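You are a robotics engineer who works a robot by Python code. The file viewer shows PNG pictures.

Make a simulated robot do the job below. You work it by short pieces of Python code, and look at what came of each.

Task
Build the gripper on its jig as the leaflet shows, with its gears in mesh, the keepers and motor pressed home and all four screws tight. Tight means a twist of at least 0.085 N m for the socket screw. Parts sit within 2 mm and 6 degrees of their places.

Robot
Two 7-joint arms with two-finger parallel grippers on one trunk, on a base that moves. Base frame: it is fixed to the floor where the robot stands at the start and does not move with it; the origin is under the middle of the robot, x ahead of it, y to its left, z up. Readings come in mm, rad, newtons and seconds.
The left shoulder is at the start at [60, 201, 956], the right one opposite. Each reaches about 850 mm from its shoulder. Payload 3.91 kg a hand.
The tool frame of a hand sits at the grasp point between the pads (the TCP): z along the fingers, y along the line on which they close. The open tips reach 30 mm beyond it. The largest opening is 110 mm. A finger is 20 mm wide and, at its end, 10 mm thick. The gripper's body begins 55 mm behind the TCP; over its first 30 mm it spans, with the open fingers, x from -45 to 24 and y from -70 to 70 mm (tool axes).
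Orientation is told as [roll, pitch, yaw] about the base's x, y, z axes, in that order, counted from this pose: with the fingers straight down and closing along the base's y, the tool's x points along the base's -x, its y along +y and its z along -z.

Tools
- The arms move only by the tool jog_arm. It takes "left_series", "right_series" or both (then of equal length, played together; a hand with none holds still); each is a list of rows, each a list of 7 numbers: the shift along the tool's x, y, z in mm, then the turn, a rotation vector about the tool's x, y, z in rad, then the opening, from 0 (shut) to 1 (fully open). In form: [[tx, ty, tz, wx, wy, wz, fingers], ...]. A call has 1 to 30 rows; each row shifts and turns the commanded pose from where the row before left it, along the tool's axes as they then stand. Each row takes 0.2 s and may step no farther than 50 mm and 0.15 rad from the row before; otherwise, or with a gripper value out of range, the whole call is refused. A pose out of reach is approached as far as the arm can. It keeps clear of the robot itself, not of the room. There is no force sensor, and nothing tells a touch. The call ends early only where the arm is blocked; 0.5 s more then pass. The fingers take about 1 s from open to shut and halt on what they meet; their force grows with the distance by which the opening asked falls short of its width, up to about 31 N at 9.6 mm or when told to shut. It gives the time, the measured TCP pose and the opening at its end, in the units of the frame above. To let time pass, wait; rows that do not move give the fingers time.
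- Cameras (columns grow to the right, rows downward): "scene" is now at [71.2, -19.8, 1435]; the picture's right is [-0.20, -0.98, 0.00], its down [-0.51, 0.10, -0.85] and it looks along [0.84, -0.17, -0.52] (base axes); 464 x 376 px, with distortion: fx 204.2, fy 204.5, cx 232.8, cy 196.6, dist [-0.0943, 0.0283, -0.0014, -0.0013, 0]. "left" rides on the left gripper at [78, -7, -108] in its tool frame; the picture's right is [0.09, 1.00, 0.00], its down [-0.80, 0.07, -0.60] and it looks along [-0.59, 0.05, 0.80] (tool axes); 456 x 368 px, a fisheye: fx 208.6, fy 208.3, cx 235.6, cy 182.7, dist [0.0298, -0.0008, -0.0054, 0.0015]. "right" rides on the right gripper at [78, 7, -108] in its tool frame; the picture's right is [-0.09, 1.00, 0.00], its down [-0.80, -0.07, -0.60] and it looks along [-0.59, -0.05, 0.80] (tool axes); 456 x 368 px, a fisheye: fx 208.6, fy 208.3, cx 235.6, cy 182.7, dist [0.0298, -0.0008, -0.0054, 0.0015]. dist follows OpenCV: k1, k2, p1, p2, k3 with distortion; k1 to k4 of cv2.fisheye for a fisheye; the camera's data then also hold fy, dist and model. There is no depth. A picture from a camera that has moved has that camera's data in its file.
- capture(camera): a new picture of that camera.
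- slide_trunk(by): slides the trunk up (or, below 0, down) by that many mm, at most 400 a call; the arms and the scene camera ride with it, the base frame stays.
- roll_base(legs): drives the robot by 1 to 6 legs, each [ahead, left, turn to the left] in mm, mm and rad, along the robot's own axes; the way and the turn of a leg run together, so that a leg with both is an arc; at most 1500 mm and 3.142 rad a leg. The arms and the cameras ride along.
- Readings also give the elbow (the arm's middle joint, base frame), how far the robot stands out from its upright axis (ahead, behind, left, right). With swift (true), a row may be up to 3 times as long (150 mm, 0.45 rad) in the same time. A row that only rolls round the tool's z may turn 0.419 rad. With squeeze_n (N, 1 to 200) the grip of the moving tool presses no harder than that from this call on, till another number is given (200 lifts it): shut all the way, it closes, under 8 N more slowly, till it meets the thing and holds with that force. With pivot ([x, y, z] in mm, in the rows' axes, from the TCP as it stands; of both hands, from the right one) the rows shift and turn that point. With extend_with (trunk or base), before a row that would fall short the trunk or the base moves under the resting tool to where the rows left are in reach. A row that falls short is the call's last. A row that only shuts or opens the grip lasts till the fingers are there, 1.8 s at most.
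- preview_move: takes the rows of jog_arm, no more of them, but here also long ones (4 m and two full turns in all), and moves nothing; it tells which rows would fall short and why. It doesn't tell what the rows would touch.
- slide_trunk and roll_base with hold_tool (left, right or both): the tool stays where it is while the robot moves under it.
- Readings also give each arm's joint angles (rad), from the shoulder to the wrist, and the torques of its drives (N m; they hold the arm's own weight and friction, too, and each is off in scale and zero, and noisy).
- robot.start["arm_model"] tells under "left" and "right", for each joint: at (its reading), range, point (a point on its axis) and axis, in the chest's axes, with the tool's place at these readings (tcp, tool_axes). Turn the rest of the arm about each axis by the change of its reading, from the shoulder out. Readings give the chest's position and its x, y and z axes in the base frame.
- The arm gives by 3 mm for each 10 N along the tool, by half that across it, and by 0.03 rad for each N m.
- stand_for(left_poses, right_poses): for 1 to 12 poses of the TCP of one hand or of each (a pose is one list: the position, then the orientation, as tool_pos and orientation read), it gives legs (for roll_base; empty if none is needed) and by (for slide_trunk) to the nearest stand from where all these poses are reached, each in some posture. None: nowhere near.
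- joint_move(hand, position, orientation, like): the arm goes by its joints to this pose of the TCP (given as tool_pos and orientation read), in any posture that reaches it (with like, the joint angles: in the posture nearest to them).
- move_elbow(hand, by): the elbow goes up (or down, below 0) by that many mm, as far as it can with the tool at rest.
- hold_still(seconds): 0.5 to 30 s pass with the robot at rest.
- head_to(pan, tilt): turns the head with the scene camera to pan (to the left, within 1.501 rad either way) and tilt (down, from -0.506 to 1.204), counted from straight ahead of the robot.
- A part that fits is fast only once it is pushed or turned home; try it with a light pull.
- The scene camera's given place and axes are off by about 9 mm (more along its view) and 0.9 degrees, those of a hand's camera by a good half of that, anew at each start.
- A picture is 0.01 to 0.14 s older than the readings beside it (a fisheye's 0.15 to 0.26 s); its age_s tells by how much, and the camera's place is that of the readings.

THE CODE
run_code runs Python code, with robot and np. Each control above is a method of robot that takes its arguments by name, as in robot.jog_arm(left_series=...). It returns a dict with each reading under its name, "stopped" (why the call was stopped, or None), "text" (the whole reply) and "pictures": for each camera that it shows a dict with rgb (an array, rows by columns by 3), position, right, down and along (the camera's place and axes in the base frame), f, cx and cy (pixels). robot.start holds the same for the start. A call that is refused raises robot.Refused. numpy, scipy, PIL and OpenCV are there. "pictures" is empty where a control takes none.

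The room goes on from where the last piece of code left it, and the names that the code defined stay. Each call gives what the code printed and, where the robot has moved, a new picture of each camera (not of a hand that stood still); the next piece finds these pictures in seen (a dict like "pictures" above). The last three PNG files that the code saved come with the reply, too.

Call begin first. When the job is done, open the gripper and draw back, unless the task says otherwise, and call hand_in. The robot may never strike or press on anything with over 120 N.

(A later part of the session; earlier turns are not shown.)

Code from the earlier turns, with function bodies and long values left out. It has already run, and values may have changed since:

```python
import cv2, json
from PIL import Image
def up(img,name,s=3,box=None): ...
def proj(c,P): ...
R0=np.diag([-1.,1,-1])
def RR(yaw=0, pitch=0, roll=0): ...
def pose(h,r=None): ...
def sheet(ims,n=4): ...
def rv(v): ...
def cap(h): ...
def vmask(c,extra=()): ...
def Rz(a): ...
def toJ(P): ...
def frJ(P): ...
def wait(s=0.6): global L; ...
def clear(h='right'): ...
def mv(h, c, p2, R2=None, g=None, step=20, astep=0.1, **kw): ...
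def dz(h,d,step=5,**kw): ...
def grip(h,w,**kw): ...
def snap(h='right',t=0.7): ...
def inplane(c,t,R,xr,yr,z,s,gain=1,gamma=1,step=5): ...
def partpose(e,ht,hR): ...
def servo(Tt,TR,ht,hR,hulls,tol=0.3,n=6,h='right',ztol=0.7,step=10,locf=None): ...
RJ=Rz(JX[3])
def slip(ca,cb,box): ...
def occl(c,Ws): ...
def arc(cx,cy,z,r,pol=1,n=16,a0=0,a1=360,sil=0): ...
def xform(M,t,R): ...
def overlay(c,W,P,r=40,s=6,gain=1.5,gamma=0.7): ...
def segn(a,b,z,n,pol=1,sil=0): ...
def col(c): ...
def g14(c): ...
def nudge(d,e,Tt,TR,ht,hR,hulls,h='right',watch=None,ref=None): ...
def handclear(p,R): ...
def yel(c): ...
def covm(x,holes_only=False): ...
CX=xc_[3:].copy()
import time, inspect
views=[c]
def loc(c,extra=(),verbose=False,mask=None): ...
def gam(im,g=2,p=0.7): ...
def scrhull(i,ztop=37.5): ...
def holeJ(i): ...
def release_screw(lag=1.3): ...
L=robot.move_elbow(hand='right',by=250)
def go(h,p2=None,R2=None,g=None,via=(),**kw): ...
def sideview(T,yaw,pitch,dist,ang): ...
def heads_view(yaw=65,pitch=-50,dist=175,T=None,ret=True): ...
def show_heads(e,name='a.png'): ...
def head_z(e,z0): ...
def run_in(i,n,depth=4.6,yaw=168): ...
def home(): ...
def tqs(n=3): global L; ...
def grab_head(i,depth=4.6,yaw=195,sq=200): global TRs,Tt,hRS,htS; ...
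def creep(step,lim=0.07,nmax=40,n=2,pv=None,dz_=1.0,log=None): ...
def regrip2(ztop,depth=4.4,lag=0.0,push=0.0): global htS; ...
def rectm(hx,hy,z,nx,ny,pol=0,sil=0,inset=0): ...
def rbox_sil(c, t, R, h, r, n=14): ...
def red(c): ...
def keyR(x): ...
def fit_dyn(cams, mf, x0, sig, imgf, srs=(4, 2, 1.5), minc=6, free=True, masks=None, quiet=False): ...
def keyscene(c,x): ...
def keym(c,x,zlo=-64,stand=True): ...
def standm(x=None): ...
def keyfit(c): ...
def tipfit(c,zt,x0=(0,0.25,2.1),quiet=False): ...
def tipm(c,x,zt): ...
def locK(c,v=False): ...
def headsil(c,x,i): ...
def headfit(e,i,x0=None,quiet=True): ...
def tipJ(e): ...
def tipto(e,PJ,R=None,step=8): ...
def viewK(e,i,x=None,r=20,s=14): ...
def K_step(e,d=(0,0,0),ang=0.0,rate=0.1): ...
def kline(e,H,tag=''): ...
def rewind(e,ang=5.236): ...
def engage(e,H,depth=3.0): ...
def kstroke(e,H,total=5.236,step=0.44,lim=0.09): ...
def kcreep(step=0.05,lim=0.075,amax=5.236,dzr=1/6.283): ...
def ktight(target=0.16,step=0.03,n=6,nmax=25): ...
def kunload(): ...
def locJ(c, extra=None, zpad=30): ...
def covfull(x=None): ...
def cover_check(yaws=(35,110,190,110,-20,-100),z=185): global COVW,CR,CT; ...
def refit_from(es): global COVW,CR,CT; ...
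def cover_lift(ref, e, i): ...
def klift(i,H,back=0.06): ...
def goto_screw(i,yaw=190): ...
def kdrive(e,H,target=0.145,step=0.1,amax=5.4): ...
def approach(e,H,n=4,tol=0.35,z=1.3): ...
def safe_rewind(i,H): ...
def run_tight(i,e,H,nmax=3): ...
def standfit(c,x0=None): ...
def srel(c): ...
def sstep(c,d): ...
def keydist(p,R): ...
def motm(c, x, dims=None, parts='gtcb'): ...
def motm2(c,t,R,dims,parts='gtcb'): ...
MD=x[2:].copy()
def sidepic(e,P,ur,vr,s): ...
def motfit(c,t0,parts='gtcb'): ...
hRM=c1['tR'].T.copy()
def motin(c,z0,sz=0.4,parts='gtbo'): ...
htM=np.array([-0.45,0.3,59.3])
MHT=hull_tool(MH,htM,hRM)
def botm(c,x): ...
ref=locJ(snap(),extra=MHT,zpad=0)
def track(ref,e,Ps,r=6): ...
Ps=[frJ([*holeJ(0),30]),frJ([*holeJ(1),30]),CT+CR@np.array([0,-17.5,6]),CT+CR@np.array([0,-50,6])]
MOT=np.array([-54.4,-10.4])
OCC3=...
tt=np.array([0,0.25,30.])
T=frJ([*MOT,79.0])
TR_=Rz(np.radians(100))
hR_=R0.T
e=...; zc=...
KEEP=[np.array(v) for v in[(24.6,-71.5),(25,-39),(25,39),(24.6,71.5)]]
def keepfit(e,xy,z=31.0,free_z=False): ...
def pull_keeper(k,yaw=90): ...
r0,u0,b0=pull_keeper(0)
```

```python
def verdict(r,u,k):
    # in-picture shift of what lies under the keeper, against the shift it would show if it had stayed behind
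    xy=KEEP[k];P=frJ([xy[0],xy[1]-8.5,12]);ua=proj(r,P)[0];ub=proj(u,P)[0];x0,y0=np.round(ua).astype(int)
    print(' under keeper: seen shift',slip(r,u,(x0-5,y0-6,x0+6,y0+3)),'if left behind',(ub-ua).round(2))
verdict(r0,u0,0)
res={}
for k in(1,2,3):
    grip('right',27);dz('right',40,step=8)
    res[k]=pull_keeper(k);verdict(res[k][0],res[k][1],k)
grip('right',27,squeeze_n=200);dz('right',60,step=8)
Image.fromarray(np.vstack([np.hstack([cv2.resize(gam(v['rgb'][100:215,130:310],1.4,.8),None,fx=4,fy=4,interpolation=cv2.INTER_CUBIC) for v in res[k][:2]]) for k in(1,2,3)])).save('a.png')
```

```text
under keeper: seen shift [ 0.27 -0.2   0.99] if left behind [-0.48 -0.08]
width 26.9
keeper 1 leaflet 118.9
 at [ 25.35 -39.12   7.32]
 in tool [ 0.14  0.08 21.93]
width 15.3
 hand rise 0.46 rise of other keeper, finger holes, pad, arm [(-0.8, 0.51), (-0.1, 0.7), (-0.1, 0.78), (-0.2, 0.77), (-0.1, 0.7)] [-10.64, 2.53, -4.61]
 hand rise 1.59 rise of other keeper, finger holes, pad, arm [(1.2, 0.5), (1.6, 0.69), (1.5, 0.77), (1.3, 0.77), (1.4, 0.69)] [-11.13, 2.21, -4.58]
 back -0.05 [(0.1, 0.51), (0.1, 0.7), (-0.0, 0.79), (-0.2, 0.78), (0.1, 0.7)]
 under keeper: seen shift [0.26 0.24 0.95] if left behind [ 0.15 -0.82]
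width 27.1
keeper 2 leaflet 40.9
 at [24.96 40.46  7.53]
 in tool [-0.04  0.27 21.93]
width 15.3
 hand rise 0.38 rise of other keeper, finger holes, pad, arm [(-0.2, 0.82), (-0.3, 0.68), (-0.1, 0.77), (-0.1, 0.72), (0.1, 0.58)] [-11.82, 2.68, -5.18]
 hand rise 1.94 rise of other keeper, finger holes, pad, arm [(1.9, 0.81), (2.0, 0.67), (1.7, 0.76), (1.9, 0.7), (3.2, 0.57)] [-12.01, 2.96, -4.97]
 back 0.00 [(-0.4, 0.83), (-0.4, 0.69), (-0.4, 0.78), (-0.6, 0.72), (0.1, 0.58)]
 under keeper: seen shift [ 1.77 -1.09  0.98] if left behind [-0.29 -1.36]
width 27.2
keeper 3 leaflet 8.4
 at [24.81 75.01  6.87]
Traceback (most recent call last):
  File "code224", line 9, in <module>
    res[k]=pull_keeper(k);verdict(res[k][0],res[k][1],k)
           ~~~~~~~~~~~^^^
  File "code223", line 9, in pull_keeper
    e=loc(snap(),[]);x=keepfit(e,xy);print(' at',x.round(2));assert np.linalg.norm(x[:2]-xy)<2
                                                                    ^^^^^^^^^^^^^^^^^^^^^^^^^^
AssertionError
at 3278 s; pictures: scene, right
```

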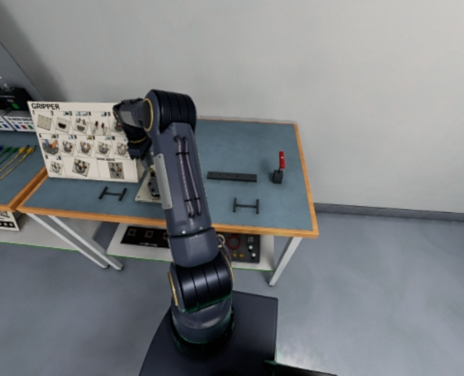

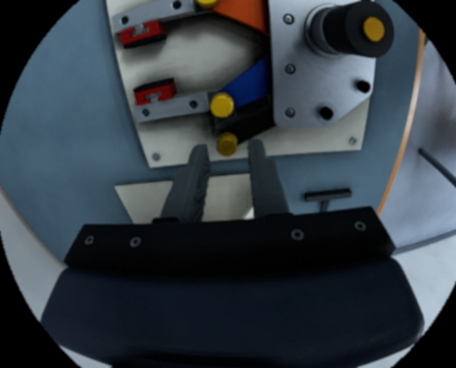

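```python
c=snap();e=loc(c,[],verbose=True)
im0=overlay(e,np.r_[xform(arc(*KEEP[3],31,7.7,0,24),frJ([0,0,0]),RJ),xform(arc(*KEEP[2],31,7.7,0,24),frJ([0,0,0]),RJ)],frJ([25,55,28]),r=40,s=7,gain=1.8)
p=pose('right')[0];go('right',p+[0,-30,60],None,quiet=True,g=1.0)
fv=[]
for yaw,xy in((90,(25,10)),(30,(25,0)),(-30,(20,-10)),(-90,(20,-30)),(160,(0,0))):
    R=RR(yaw,0);p=frJ([*xy,140]);print(handclear(p,R));go('right',p,R,quiet=True);fv.append(loc(snap(),[]))
def kall(c,x): return np.concatenate([xform(arc(0,0,0,x[12],0,24,sil=1),frJ(x[3*k:3*k+3]),RJ) for k in range(4)])
x,_=fit_dyn(fv,kall,np.r_[np.ravel([[*k,31] for k in KEEP]),7.7],[2]*12+[.3],yel,minc=8,free=False,srs=(2.5,1.5,1.2));print(x[:12].reshape(4,3).round(2),x[12])
Image.fromarray(im0).save('b.png')
Image.fromarray(sheet([inplane(e,frJ([0,0,0]),RJ,(-105,110),(-100,100),21,2.5,1.3,0.8,step=20) for e in fv],3)).save('a.png')
```

```text
loc n (60, 38) res 0.046 0.412 d [ 0.08  0.75 -0.21 -0.26  0.12 -0.14] sd [0.12 0.13 0.09]
69.9
70.3
79.0
69.5
77.3
long way round
dyn n [60, 52, 51, 65, 54] res 0.12
[[ 24.3  -71.98  30.74]
 [ 24.53 -39.52  30.77]
 [ 24.56  39.7   30.74]
 [ 24.66  72.06  30.63]] 7.6200105480923455
at 3299 s; pictures: scene, right, b.png, a.png
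```

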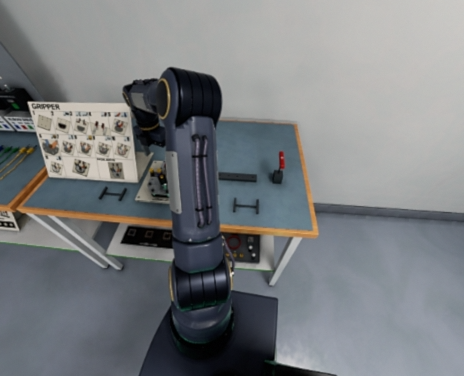

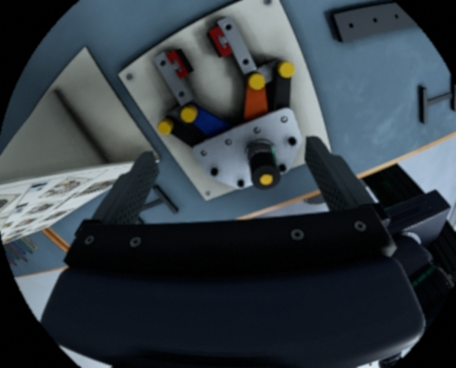

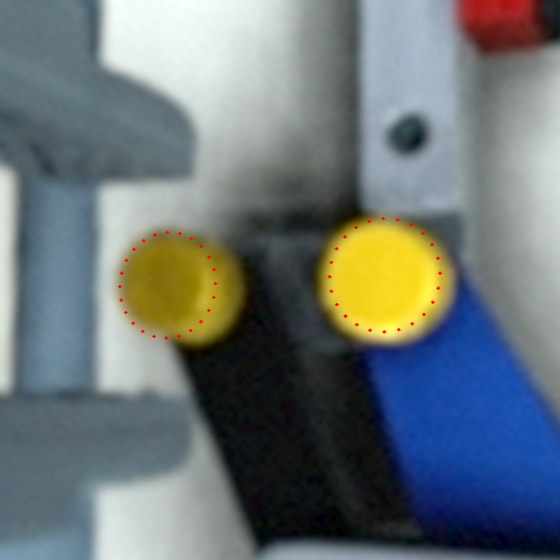

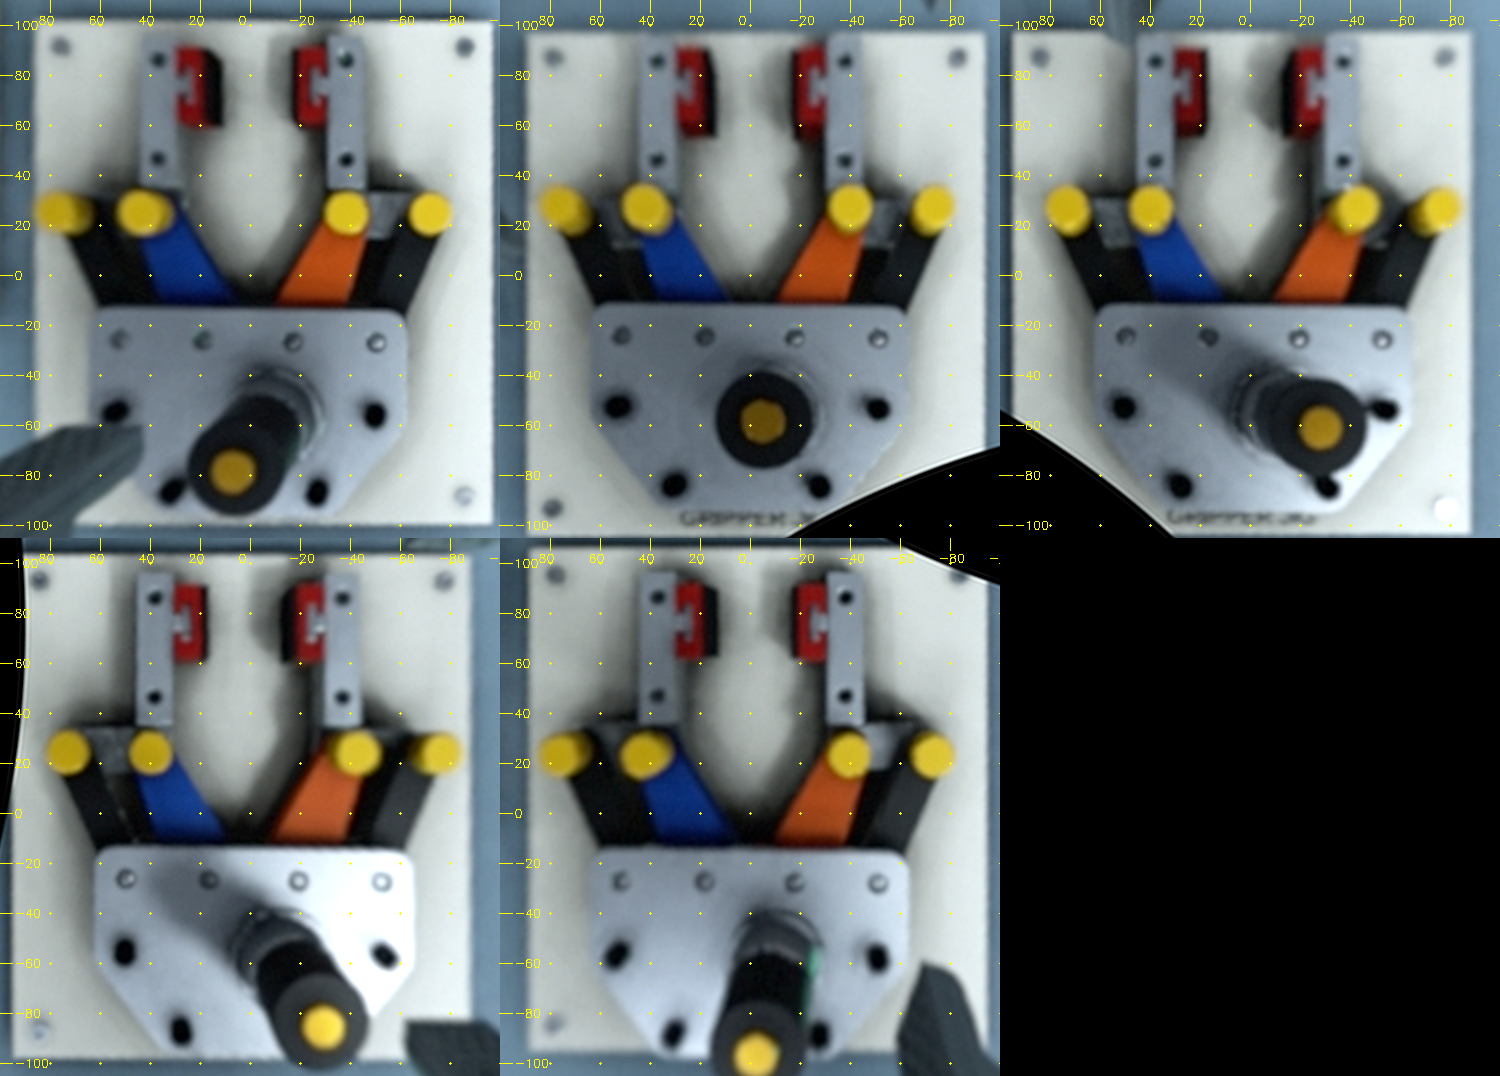

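```python
KEEP=[x[3*k:3*k+2].copy() for k in range(4)]
R=RR(90,-13);top=frJ([*KEEP[3],30.7]);h=np.array([0,0.25,23.7]);p=top-R@h
print(handclear(p,R),handclear(p+[0,0,20],R),handclear(p+[0,0,70],R),[toJ(p+R@np.array([s,0,30.])).round(1) for s in(-10,10)])
assert handclear(p,R)>20
go('right',p+[0,-30,80],RR(90,-13),g=27/110,quiet=True);go('right',p+[0,0,18],R,quiet=True);e=loc(snap(),[],verbose=True);clear()
for i in range(4):
    mv('right',e,p,R,step=5);e=loc(snap(),[]);a=e['tR'].T@(top-e['tp']);print(a.round(2))
    if np.hypot(a[0],a[1]-.25)<0.6 and abs(a[2]-h[2])<0.7: break
grip('right',0,squeeze_n=15);ref=loc(snap(),[])
Ps=[frJ([*KEEP[2],31]),frJ([49,39,21]),frJ([89,39,21]),frJ([75,24,21]),frJ([10,32,21])]
for i in range(2):
    dz('right',1.3);e=loc(snap(),[]);print(' hand rise %.2f'%(e['tp'][2]-ref['tp'][2]),track(ref,e,Ps,7),L['right_joint torques'][1:4])
u3=e;dz('right',-3.6,step=1);e=loc(snap(),[]);print(' back %.2f'%(e['tp'][2]-ref['tp'][2]),track(ref,e,Ps,7));verdict(ref,u3,3)
Image.fromarray(np.hstack([cv2.resize(gam(v['rgb'][60:190,130:310],1.6,.8),None,fx=4,fy=4,interpolation=cv2.INTER_CUBIC) for v in(ref,u3)])).save('a.png')
```

```text
27.1 26.9 27.3 [array([24.9, 83.2, 26.8]), array([24.9, 63.7, 22.3])]
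loc n (59, 38) res 0.056 0.268 d [ 0.06  1.35 -0.74 -0.84 -0.02 -0.5 ] sd [0.11 0.15 0.09]
sh [-237. -265. 1000.] el [   0. -207. 1233.] wr [ 205.  -12. 1103.] leaflet dist upper/fore/hand [456, 145, 61] q [1.054, 0.485, 0.257, 1.29, -0.192, 0.991, -0.906] chest z 999.5
[ 1.93 -0.31 24.72]
[-0.19  0.6  23.46]
width 15.4
 hand rise 0.46 [(0.2, 0.9), (0.4, 0.84), (0.4, 0.95), (0.4, 0.9), (-0.3, 0.74)] [-11.69, 2.93, -4.81]
 hand rise 2.01 [(2.2, 0.88), (2.2, 0.83), (1.7, 0.94), (1.8, 0.89), None] [-11.71, 3.14, -5.18]
 back -0.44 [(-0.1, 0.91), (-0.2, 0.85), (-0.3, 0.96), (-0.2, 0.91), (5.3, 0.75)]
 under keeper: seen shift [ 0.19 -0.23  1.  ] if left behind [ 0.01 -1.84]
at 3314 s; pictures: scene, right, a.png
```

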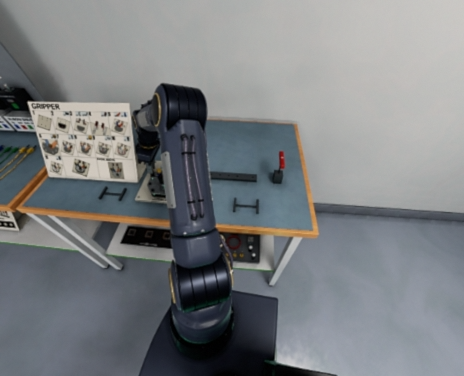

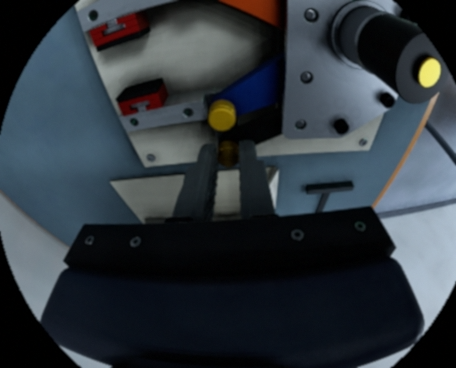

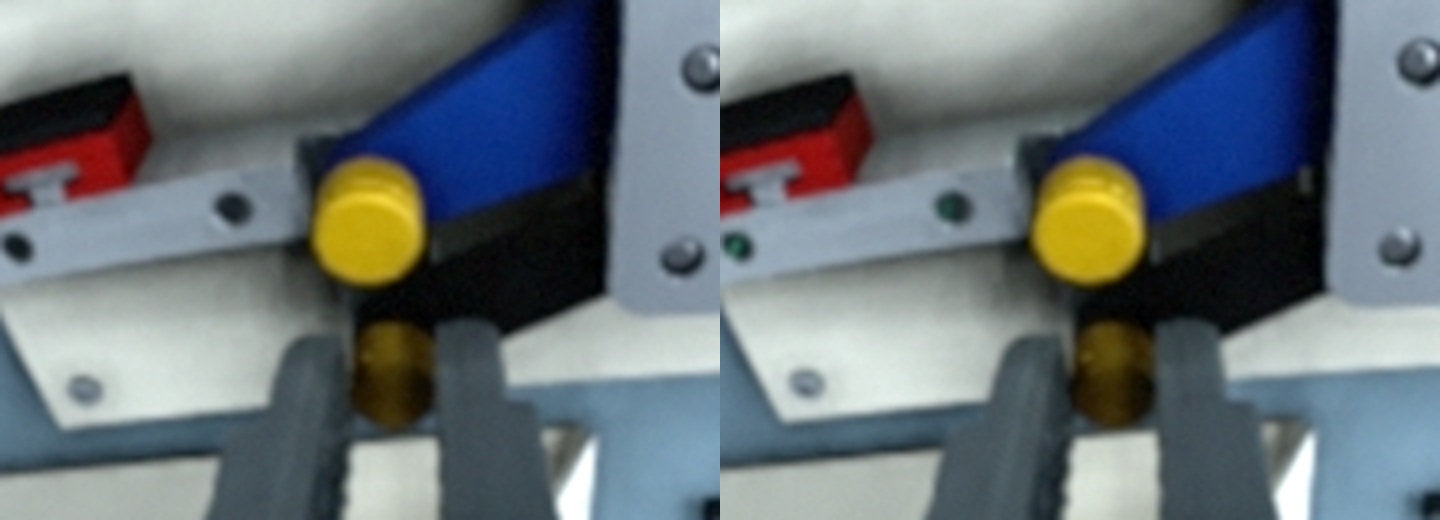

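```python
grip('right',27,squeeze_n=200);dz('right',20,step=5)
p=pose('right')[0];go('right',p+[0,-40,70],None,quiet=True);grip('right',110)
fv=[]
for yaw,xy in((150,(0,0)),(90,(25,0)),(20,(25,0)),(-40,(20,-10)),(-95,(20,-30))):
    R=RR(yaw,0);p=frJ([*xy,150]);go('right',p,R,quiet=True);fv.append(loc(snap(),[]))
x,_=fit_dyn(fv,kall,np.r_[np.ravel([[*k,31] for k in KEEP]),7.7],[2]*12+[.3],yel,minc=8,free=False,srs=(2.5,1.5,1.2));print('keepers',x[:12].reshape(4,3).round(2))
xm,_=fit_dyn(fv,lambda c,x:motm2(c,frJ(x[:3]),rv([x[3],x[4],0]),MD,'gtb'),[*MOT,24.5,0,0],[2,2,2,.02,.02],col,minc=8,free=False);print('motor',xm[:3].round(2),np.degrees(xm[3:]).round(2))
def cov6(c,x): return xform(covm(CX)[np.r_[0:48,108:144]],frJ(x[:3]),rv(x[3:])@RJ)
ej=[locJ(v,extra=[],zpad=0) for v in fv]
xc,_=fit_dyn(ej,cov6,[-25,0,21,0,0,0],[2,2,2,.03,.03,.03],g14,minc=4,free=False,masks=[vmask(v,occl(v,OCC3)) for v in ej],srs=(2.5,1.5,1.2));print('cover',xc[:3].round(2),np.degrees(xc[3:]).round(2))
def holes(c,x): return np.concatenate([xform(arc(0,0,0,x[12],-1,12),frJ(x[3*k:3*k+3]),RJ) for k in range(4)])
xh,_=fit_dyn(fv,holes,[49,39,21,89,39,21,49,-39,21,89,-39,21,2.8],[2]*12+[.5],g14,minc=4,free=False,srs=(2.5,1.5,1.2));print('finger holes',xh[:12].reshape(4,3).round(2))
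home()
hv2=heads_view(yaw=75,pitch=-50,dist=235,T=frJ([-15,0,45]))
home()
Image.fromarray(sidepic(hv2,frJ([0,0,30]),(-130,130),(-70,70),5)).save('a.png')
```

```text
width 27.1
width 109.4
dyn n [55, 61, 52, 52, 58] res 0.09
keepers [[ 24.31 -71.99  30.33]
 [ 24.46 -39.58  30.86]
 [ 24.61  39.39  30.42]
 [ 24.17  71.9   30.42]]
code142:8: RuntimeWarning: invalid value encountered in sqrt
  nn=s*sg*np.sqrt(1-(r/D)**2)+d*r/D
dyn n [41, 35, 56, 38, 37] res 0.2
motor [-54.77 -11.    24.46] [-0.14  0.13]
dyn n [48, 51, 72, 77, 59] res 0.29
cover [-25.15  -0.59  20.91] [ 0.44  0.02 -0.74]
dyn n [48, 48, 48, 48, 48] res 0.12
finger holes [[ 46.75  37.99  18.78]
 [ 86.76  38.3   18.53]
 [ 46.61 -38.08  18.43]
 [ 86.54 -38.17  18.69]]
jm [ 150.3 -259.7 1079.5] [-0.1  0.1  0.2] [1.337, -0.113, -0.082, 1.477, -0.058, 1.433, 0.061] None
p [ 153. -124.  953.] tip [ 159. -101.  934.] hand min z 932.0 leaflet 252.7
sh [-238. -265. 1001.] el [-104. -266. 1311.] wr [ 111. -278. 1085.] leaflet dist upper/fore/hand [563, 410, 232] q [1.031, 0.065, -0.501, 1.974, 1.18, 0.958, -2.173] chest z 1000.7
loc n (96, 55) res 0.046 0.206 d [-0.5   0.34  0.15  0.37  0.45  0.11] sd [0.18 0.14 0.13]
at 3348 s; pictures: scene, right, a.png
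```

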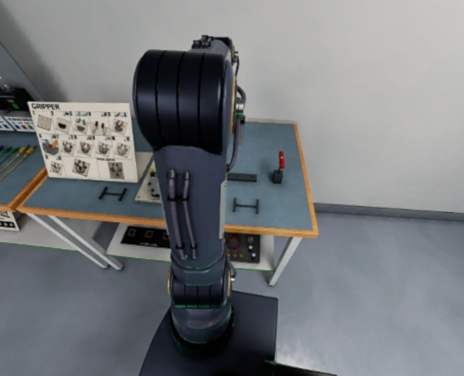

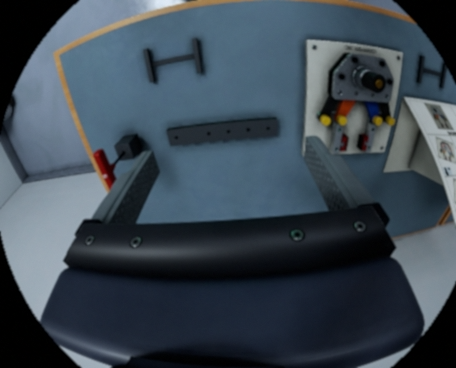

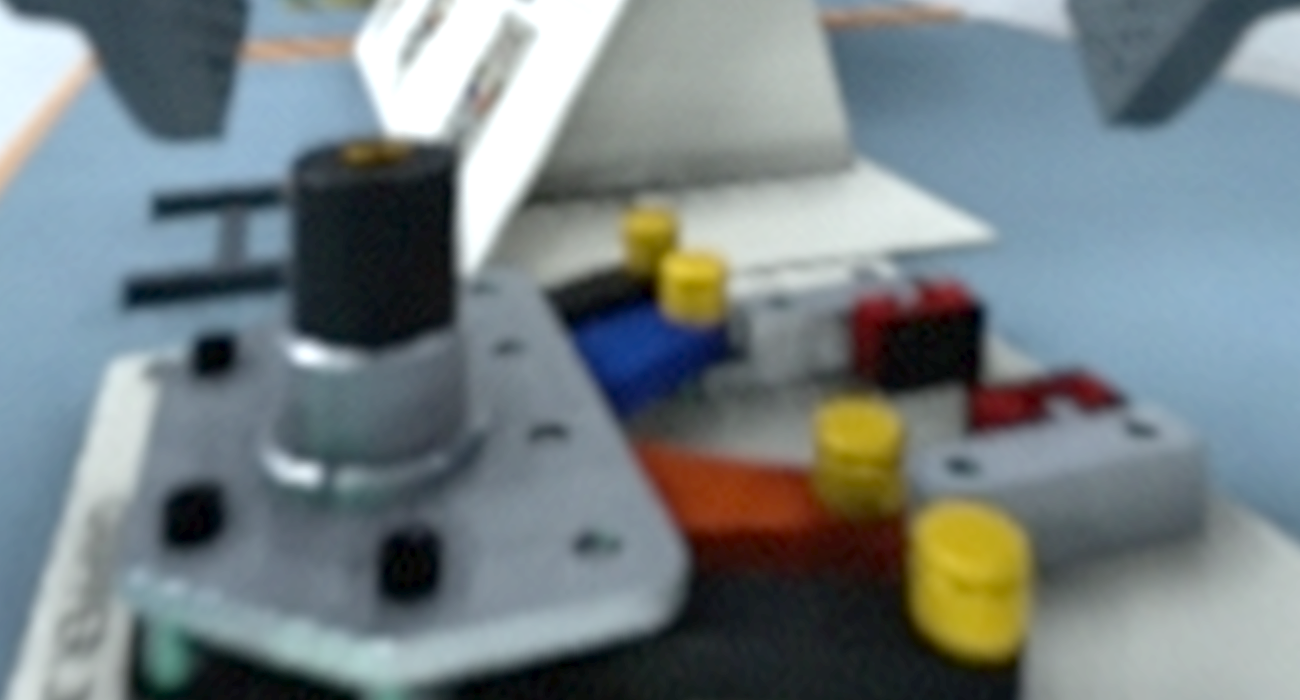

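```python
old=[locJ(v,extra=[],zpad=0) for v in views[1:]]
for nm,V in(('before',old),('now',ej)):
    xh,_=fit_dyn(V,holes,[46.7,38,18.6,86.7,38,18.6,46.7,-38,18.6,86.7,-38,18.6,2.8],[2]*12+[.5],g14,minc=4,free=False,srs=(2,1.5,1.2),quiet=True);print(nm,'finger holes',xh[:12].reshape(4,3).round(1).tolist())
    def pads(c,x): return np.concatenate([xform(np.r_[segn((x[6],-3),(x[6],3),0,5,0,1),segn((-x[6],3),(-x[6],-3),0,5,0,1)],frJ([x[3*k],s*26,x[3*k+2]]),RJ) for k,s in enumerate((1,-1))])
    xp,_=fit_dyn(V,pads,[76,0,19,76,0,19,15],[3,1,3,3,1,3,2],red,minc=8,free=False,srs=(3,2,1.2),quiet=True);print(nm,'pads x,z',xp[[0,2,3,5,6]].round(1))
Image.fromarray(np.hstack([inplane(old[3],frJ([0,0,0]),RJ,(0,110),(-90,90),19,4,1.3,0.8,step=20),inplane(ej[3],frJ([0,0,0]),RJ,(0,110),(-90,90),19,4,1.3,0.8,step=20)])).save('a.png')
go('right',[110,-420,1120],RR(0,0),quiet=True,g=1.0);clear()
go('right',[20,-500,1120],RR(-20,0),quiet=True);clear()
wait(2);s=cap('scene');up(s['rgb'],'b.png',4,(10,80,330,260));print(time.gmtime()[3:5])
```

```text
before finger holes [[47.4, 37.7, 17.9], [87.4, 38.4, 18.0], [47.0, -38.0, 18.2], [86.9, -38.6, 18.5]]
before pads x,z [76.  21.4 77.1 20.  15.5]
now finger holes [[46.8, 38.0, 18.7], [86.8, 38.3, 18.5], [46.6, -38.1, 18.4], [86.6, -38.2, 18.6]]
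now pads x,z [77.1 18.5 76.3 20.3 15.2]
sh [-238. -267. 1000.] el [-166. -276. 1331.] wr [ 108. -424. 1325.] leaflet dist upper/fore/hand [564, 602, 551] q [1.525, -0.136, -0.459, 1.389, 0.086, 1.552, -0.496] chest z 1000.2
sh [-238. -266. 1000.] el [-180. -262. 1333.] wr [  21. -501. 1324.] leaflet dist upper/fore/hand [564, 652, 653] q [1.724, -0.18, -0.641, 1.497, 0.141, 1.543, -0.524] chest z 999.9
(4, 54)
at 3353 s; pictures: scene, right, a.png, b.png
```

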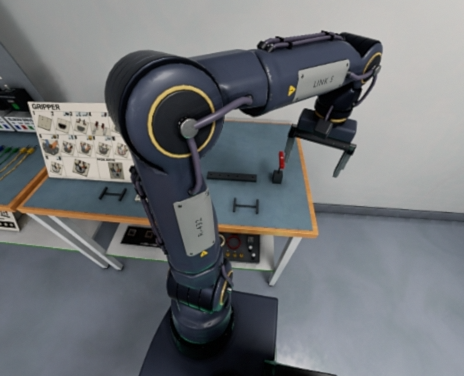

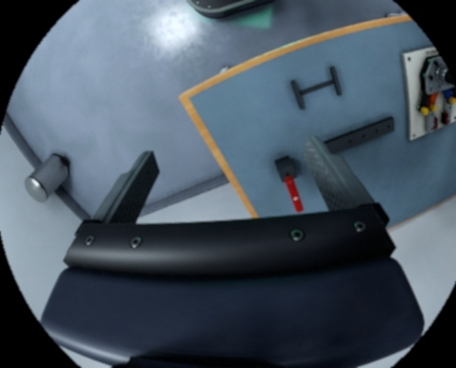

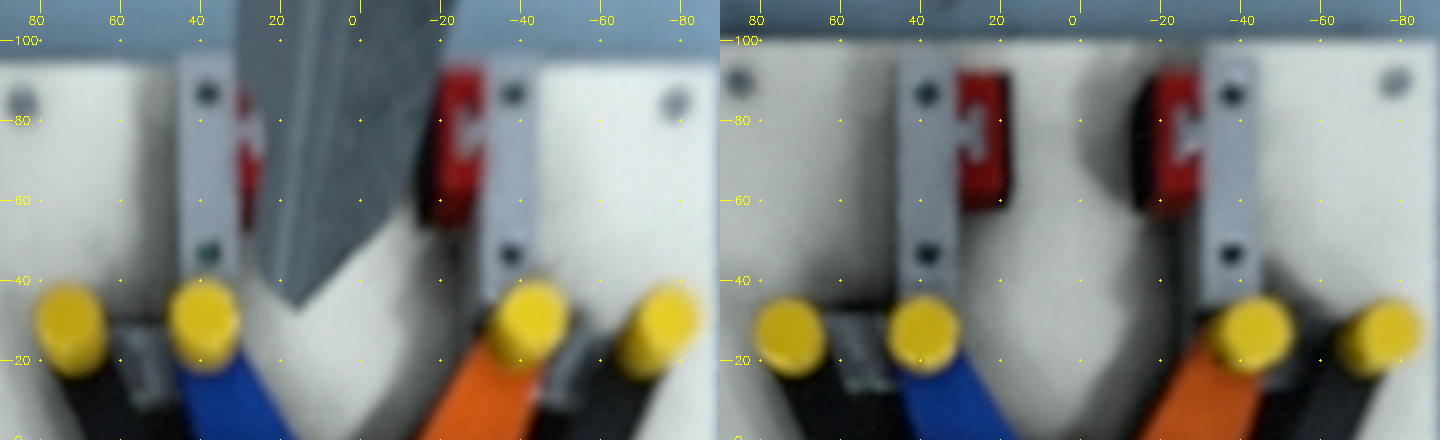

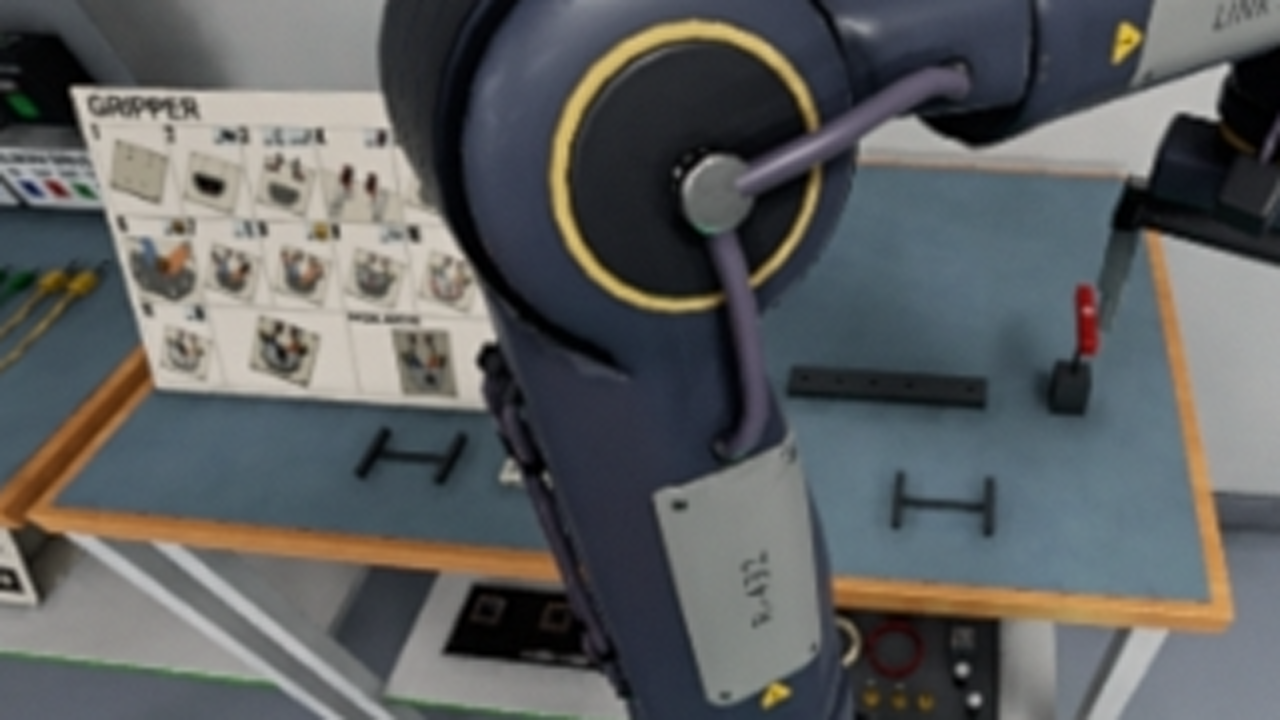

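Request:
hand_in()

```text
Handed in.
```

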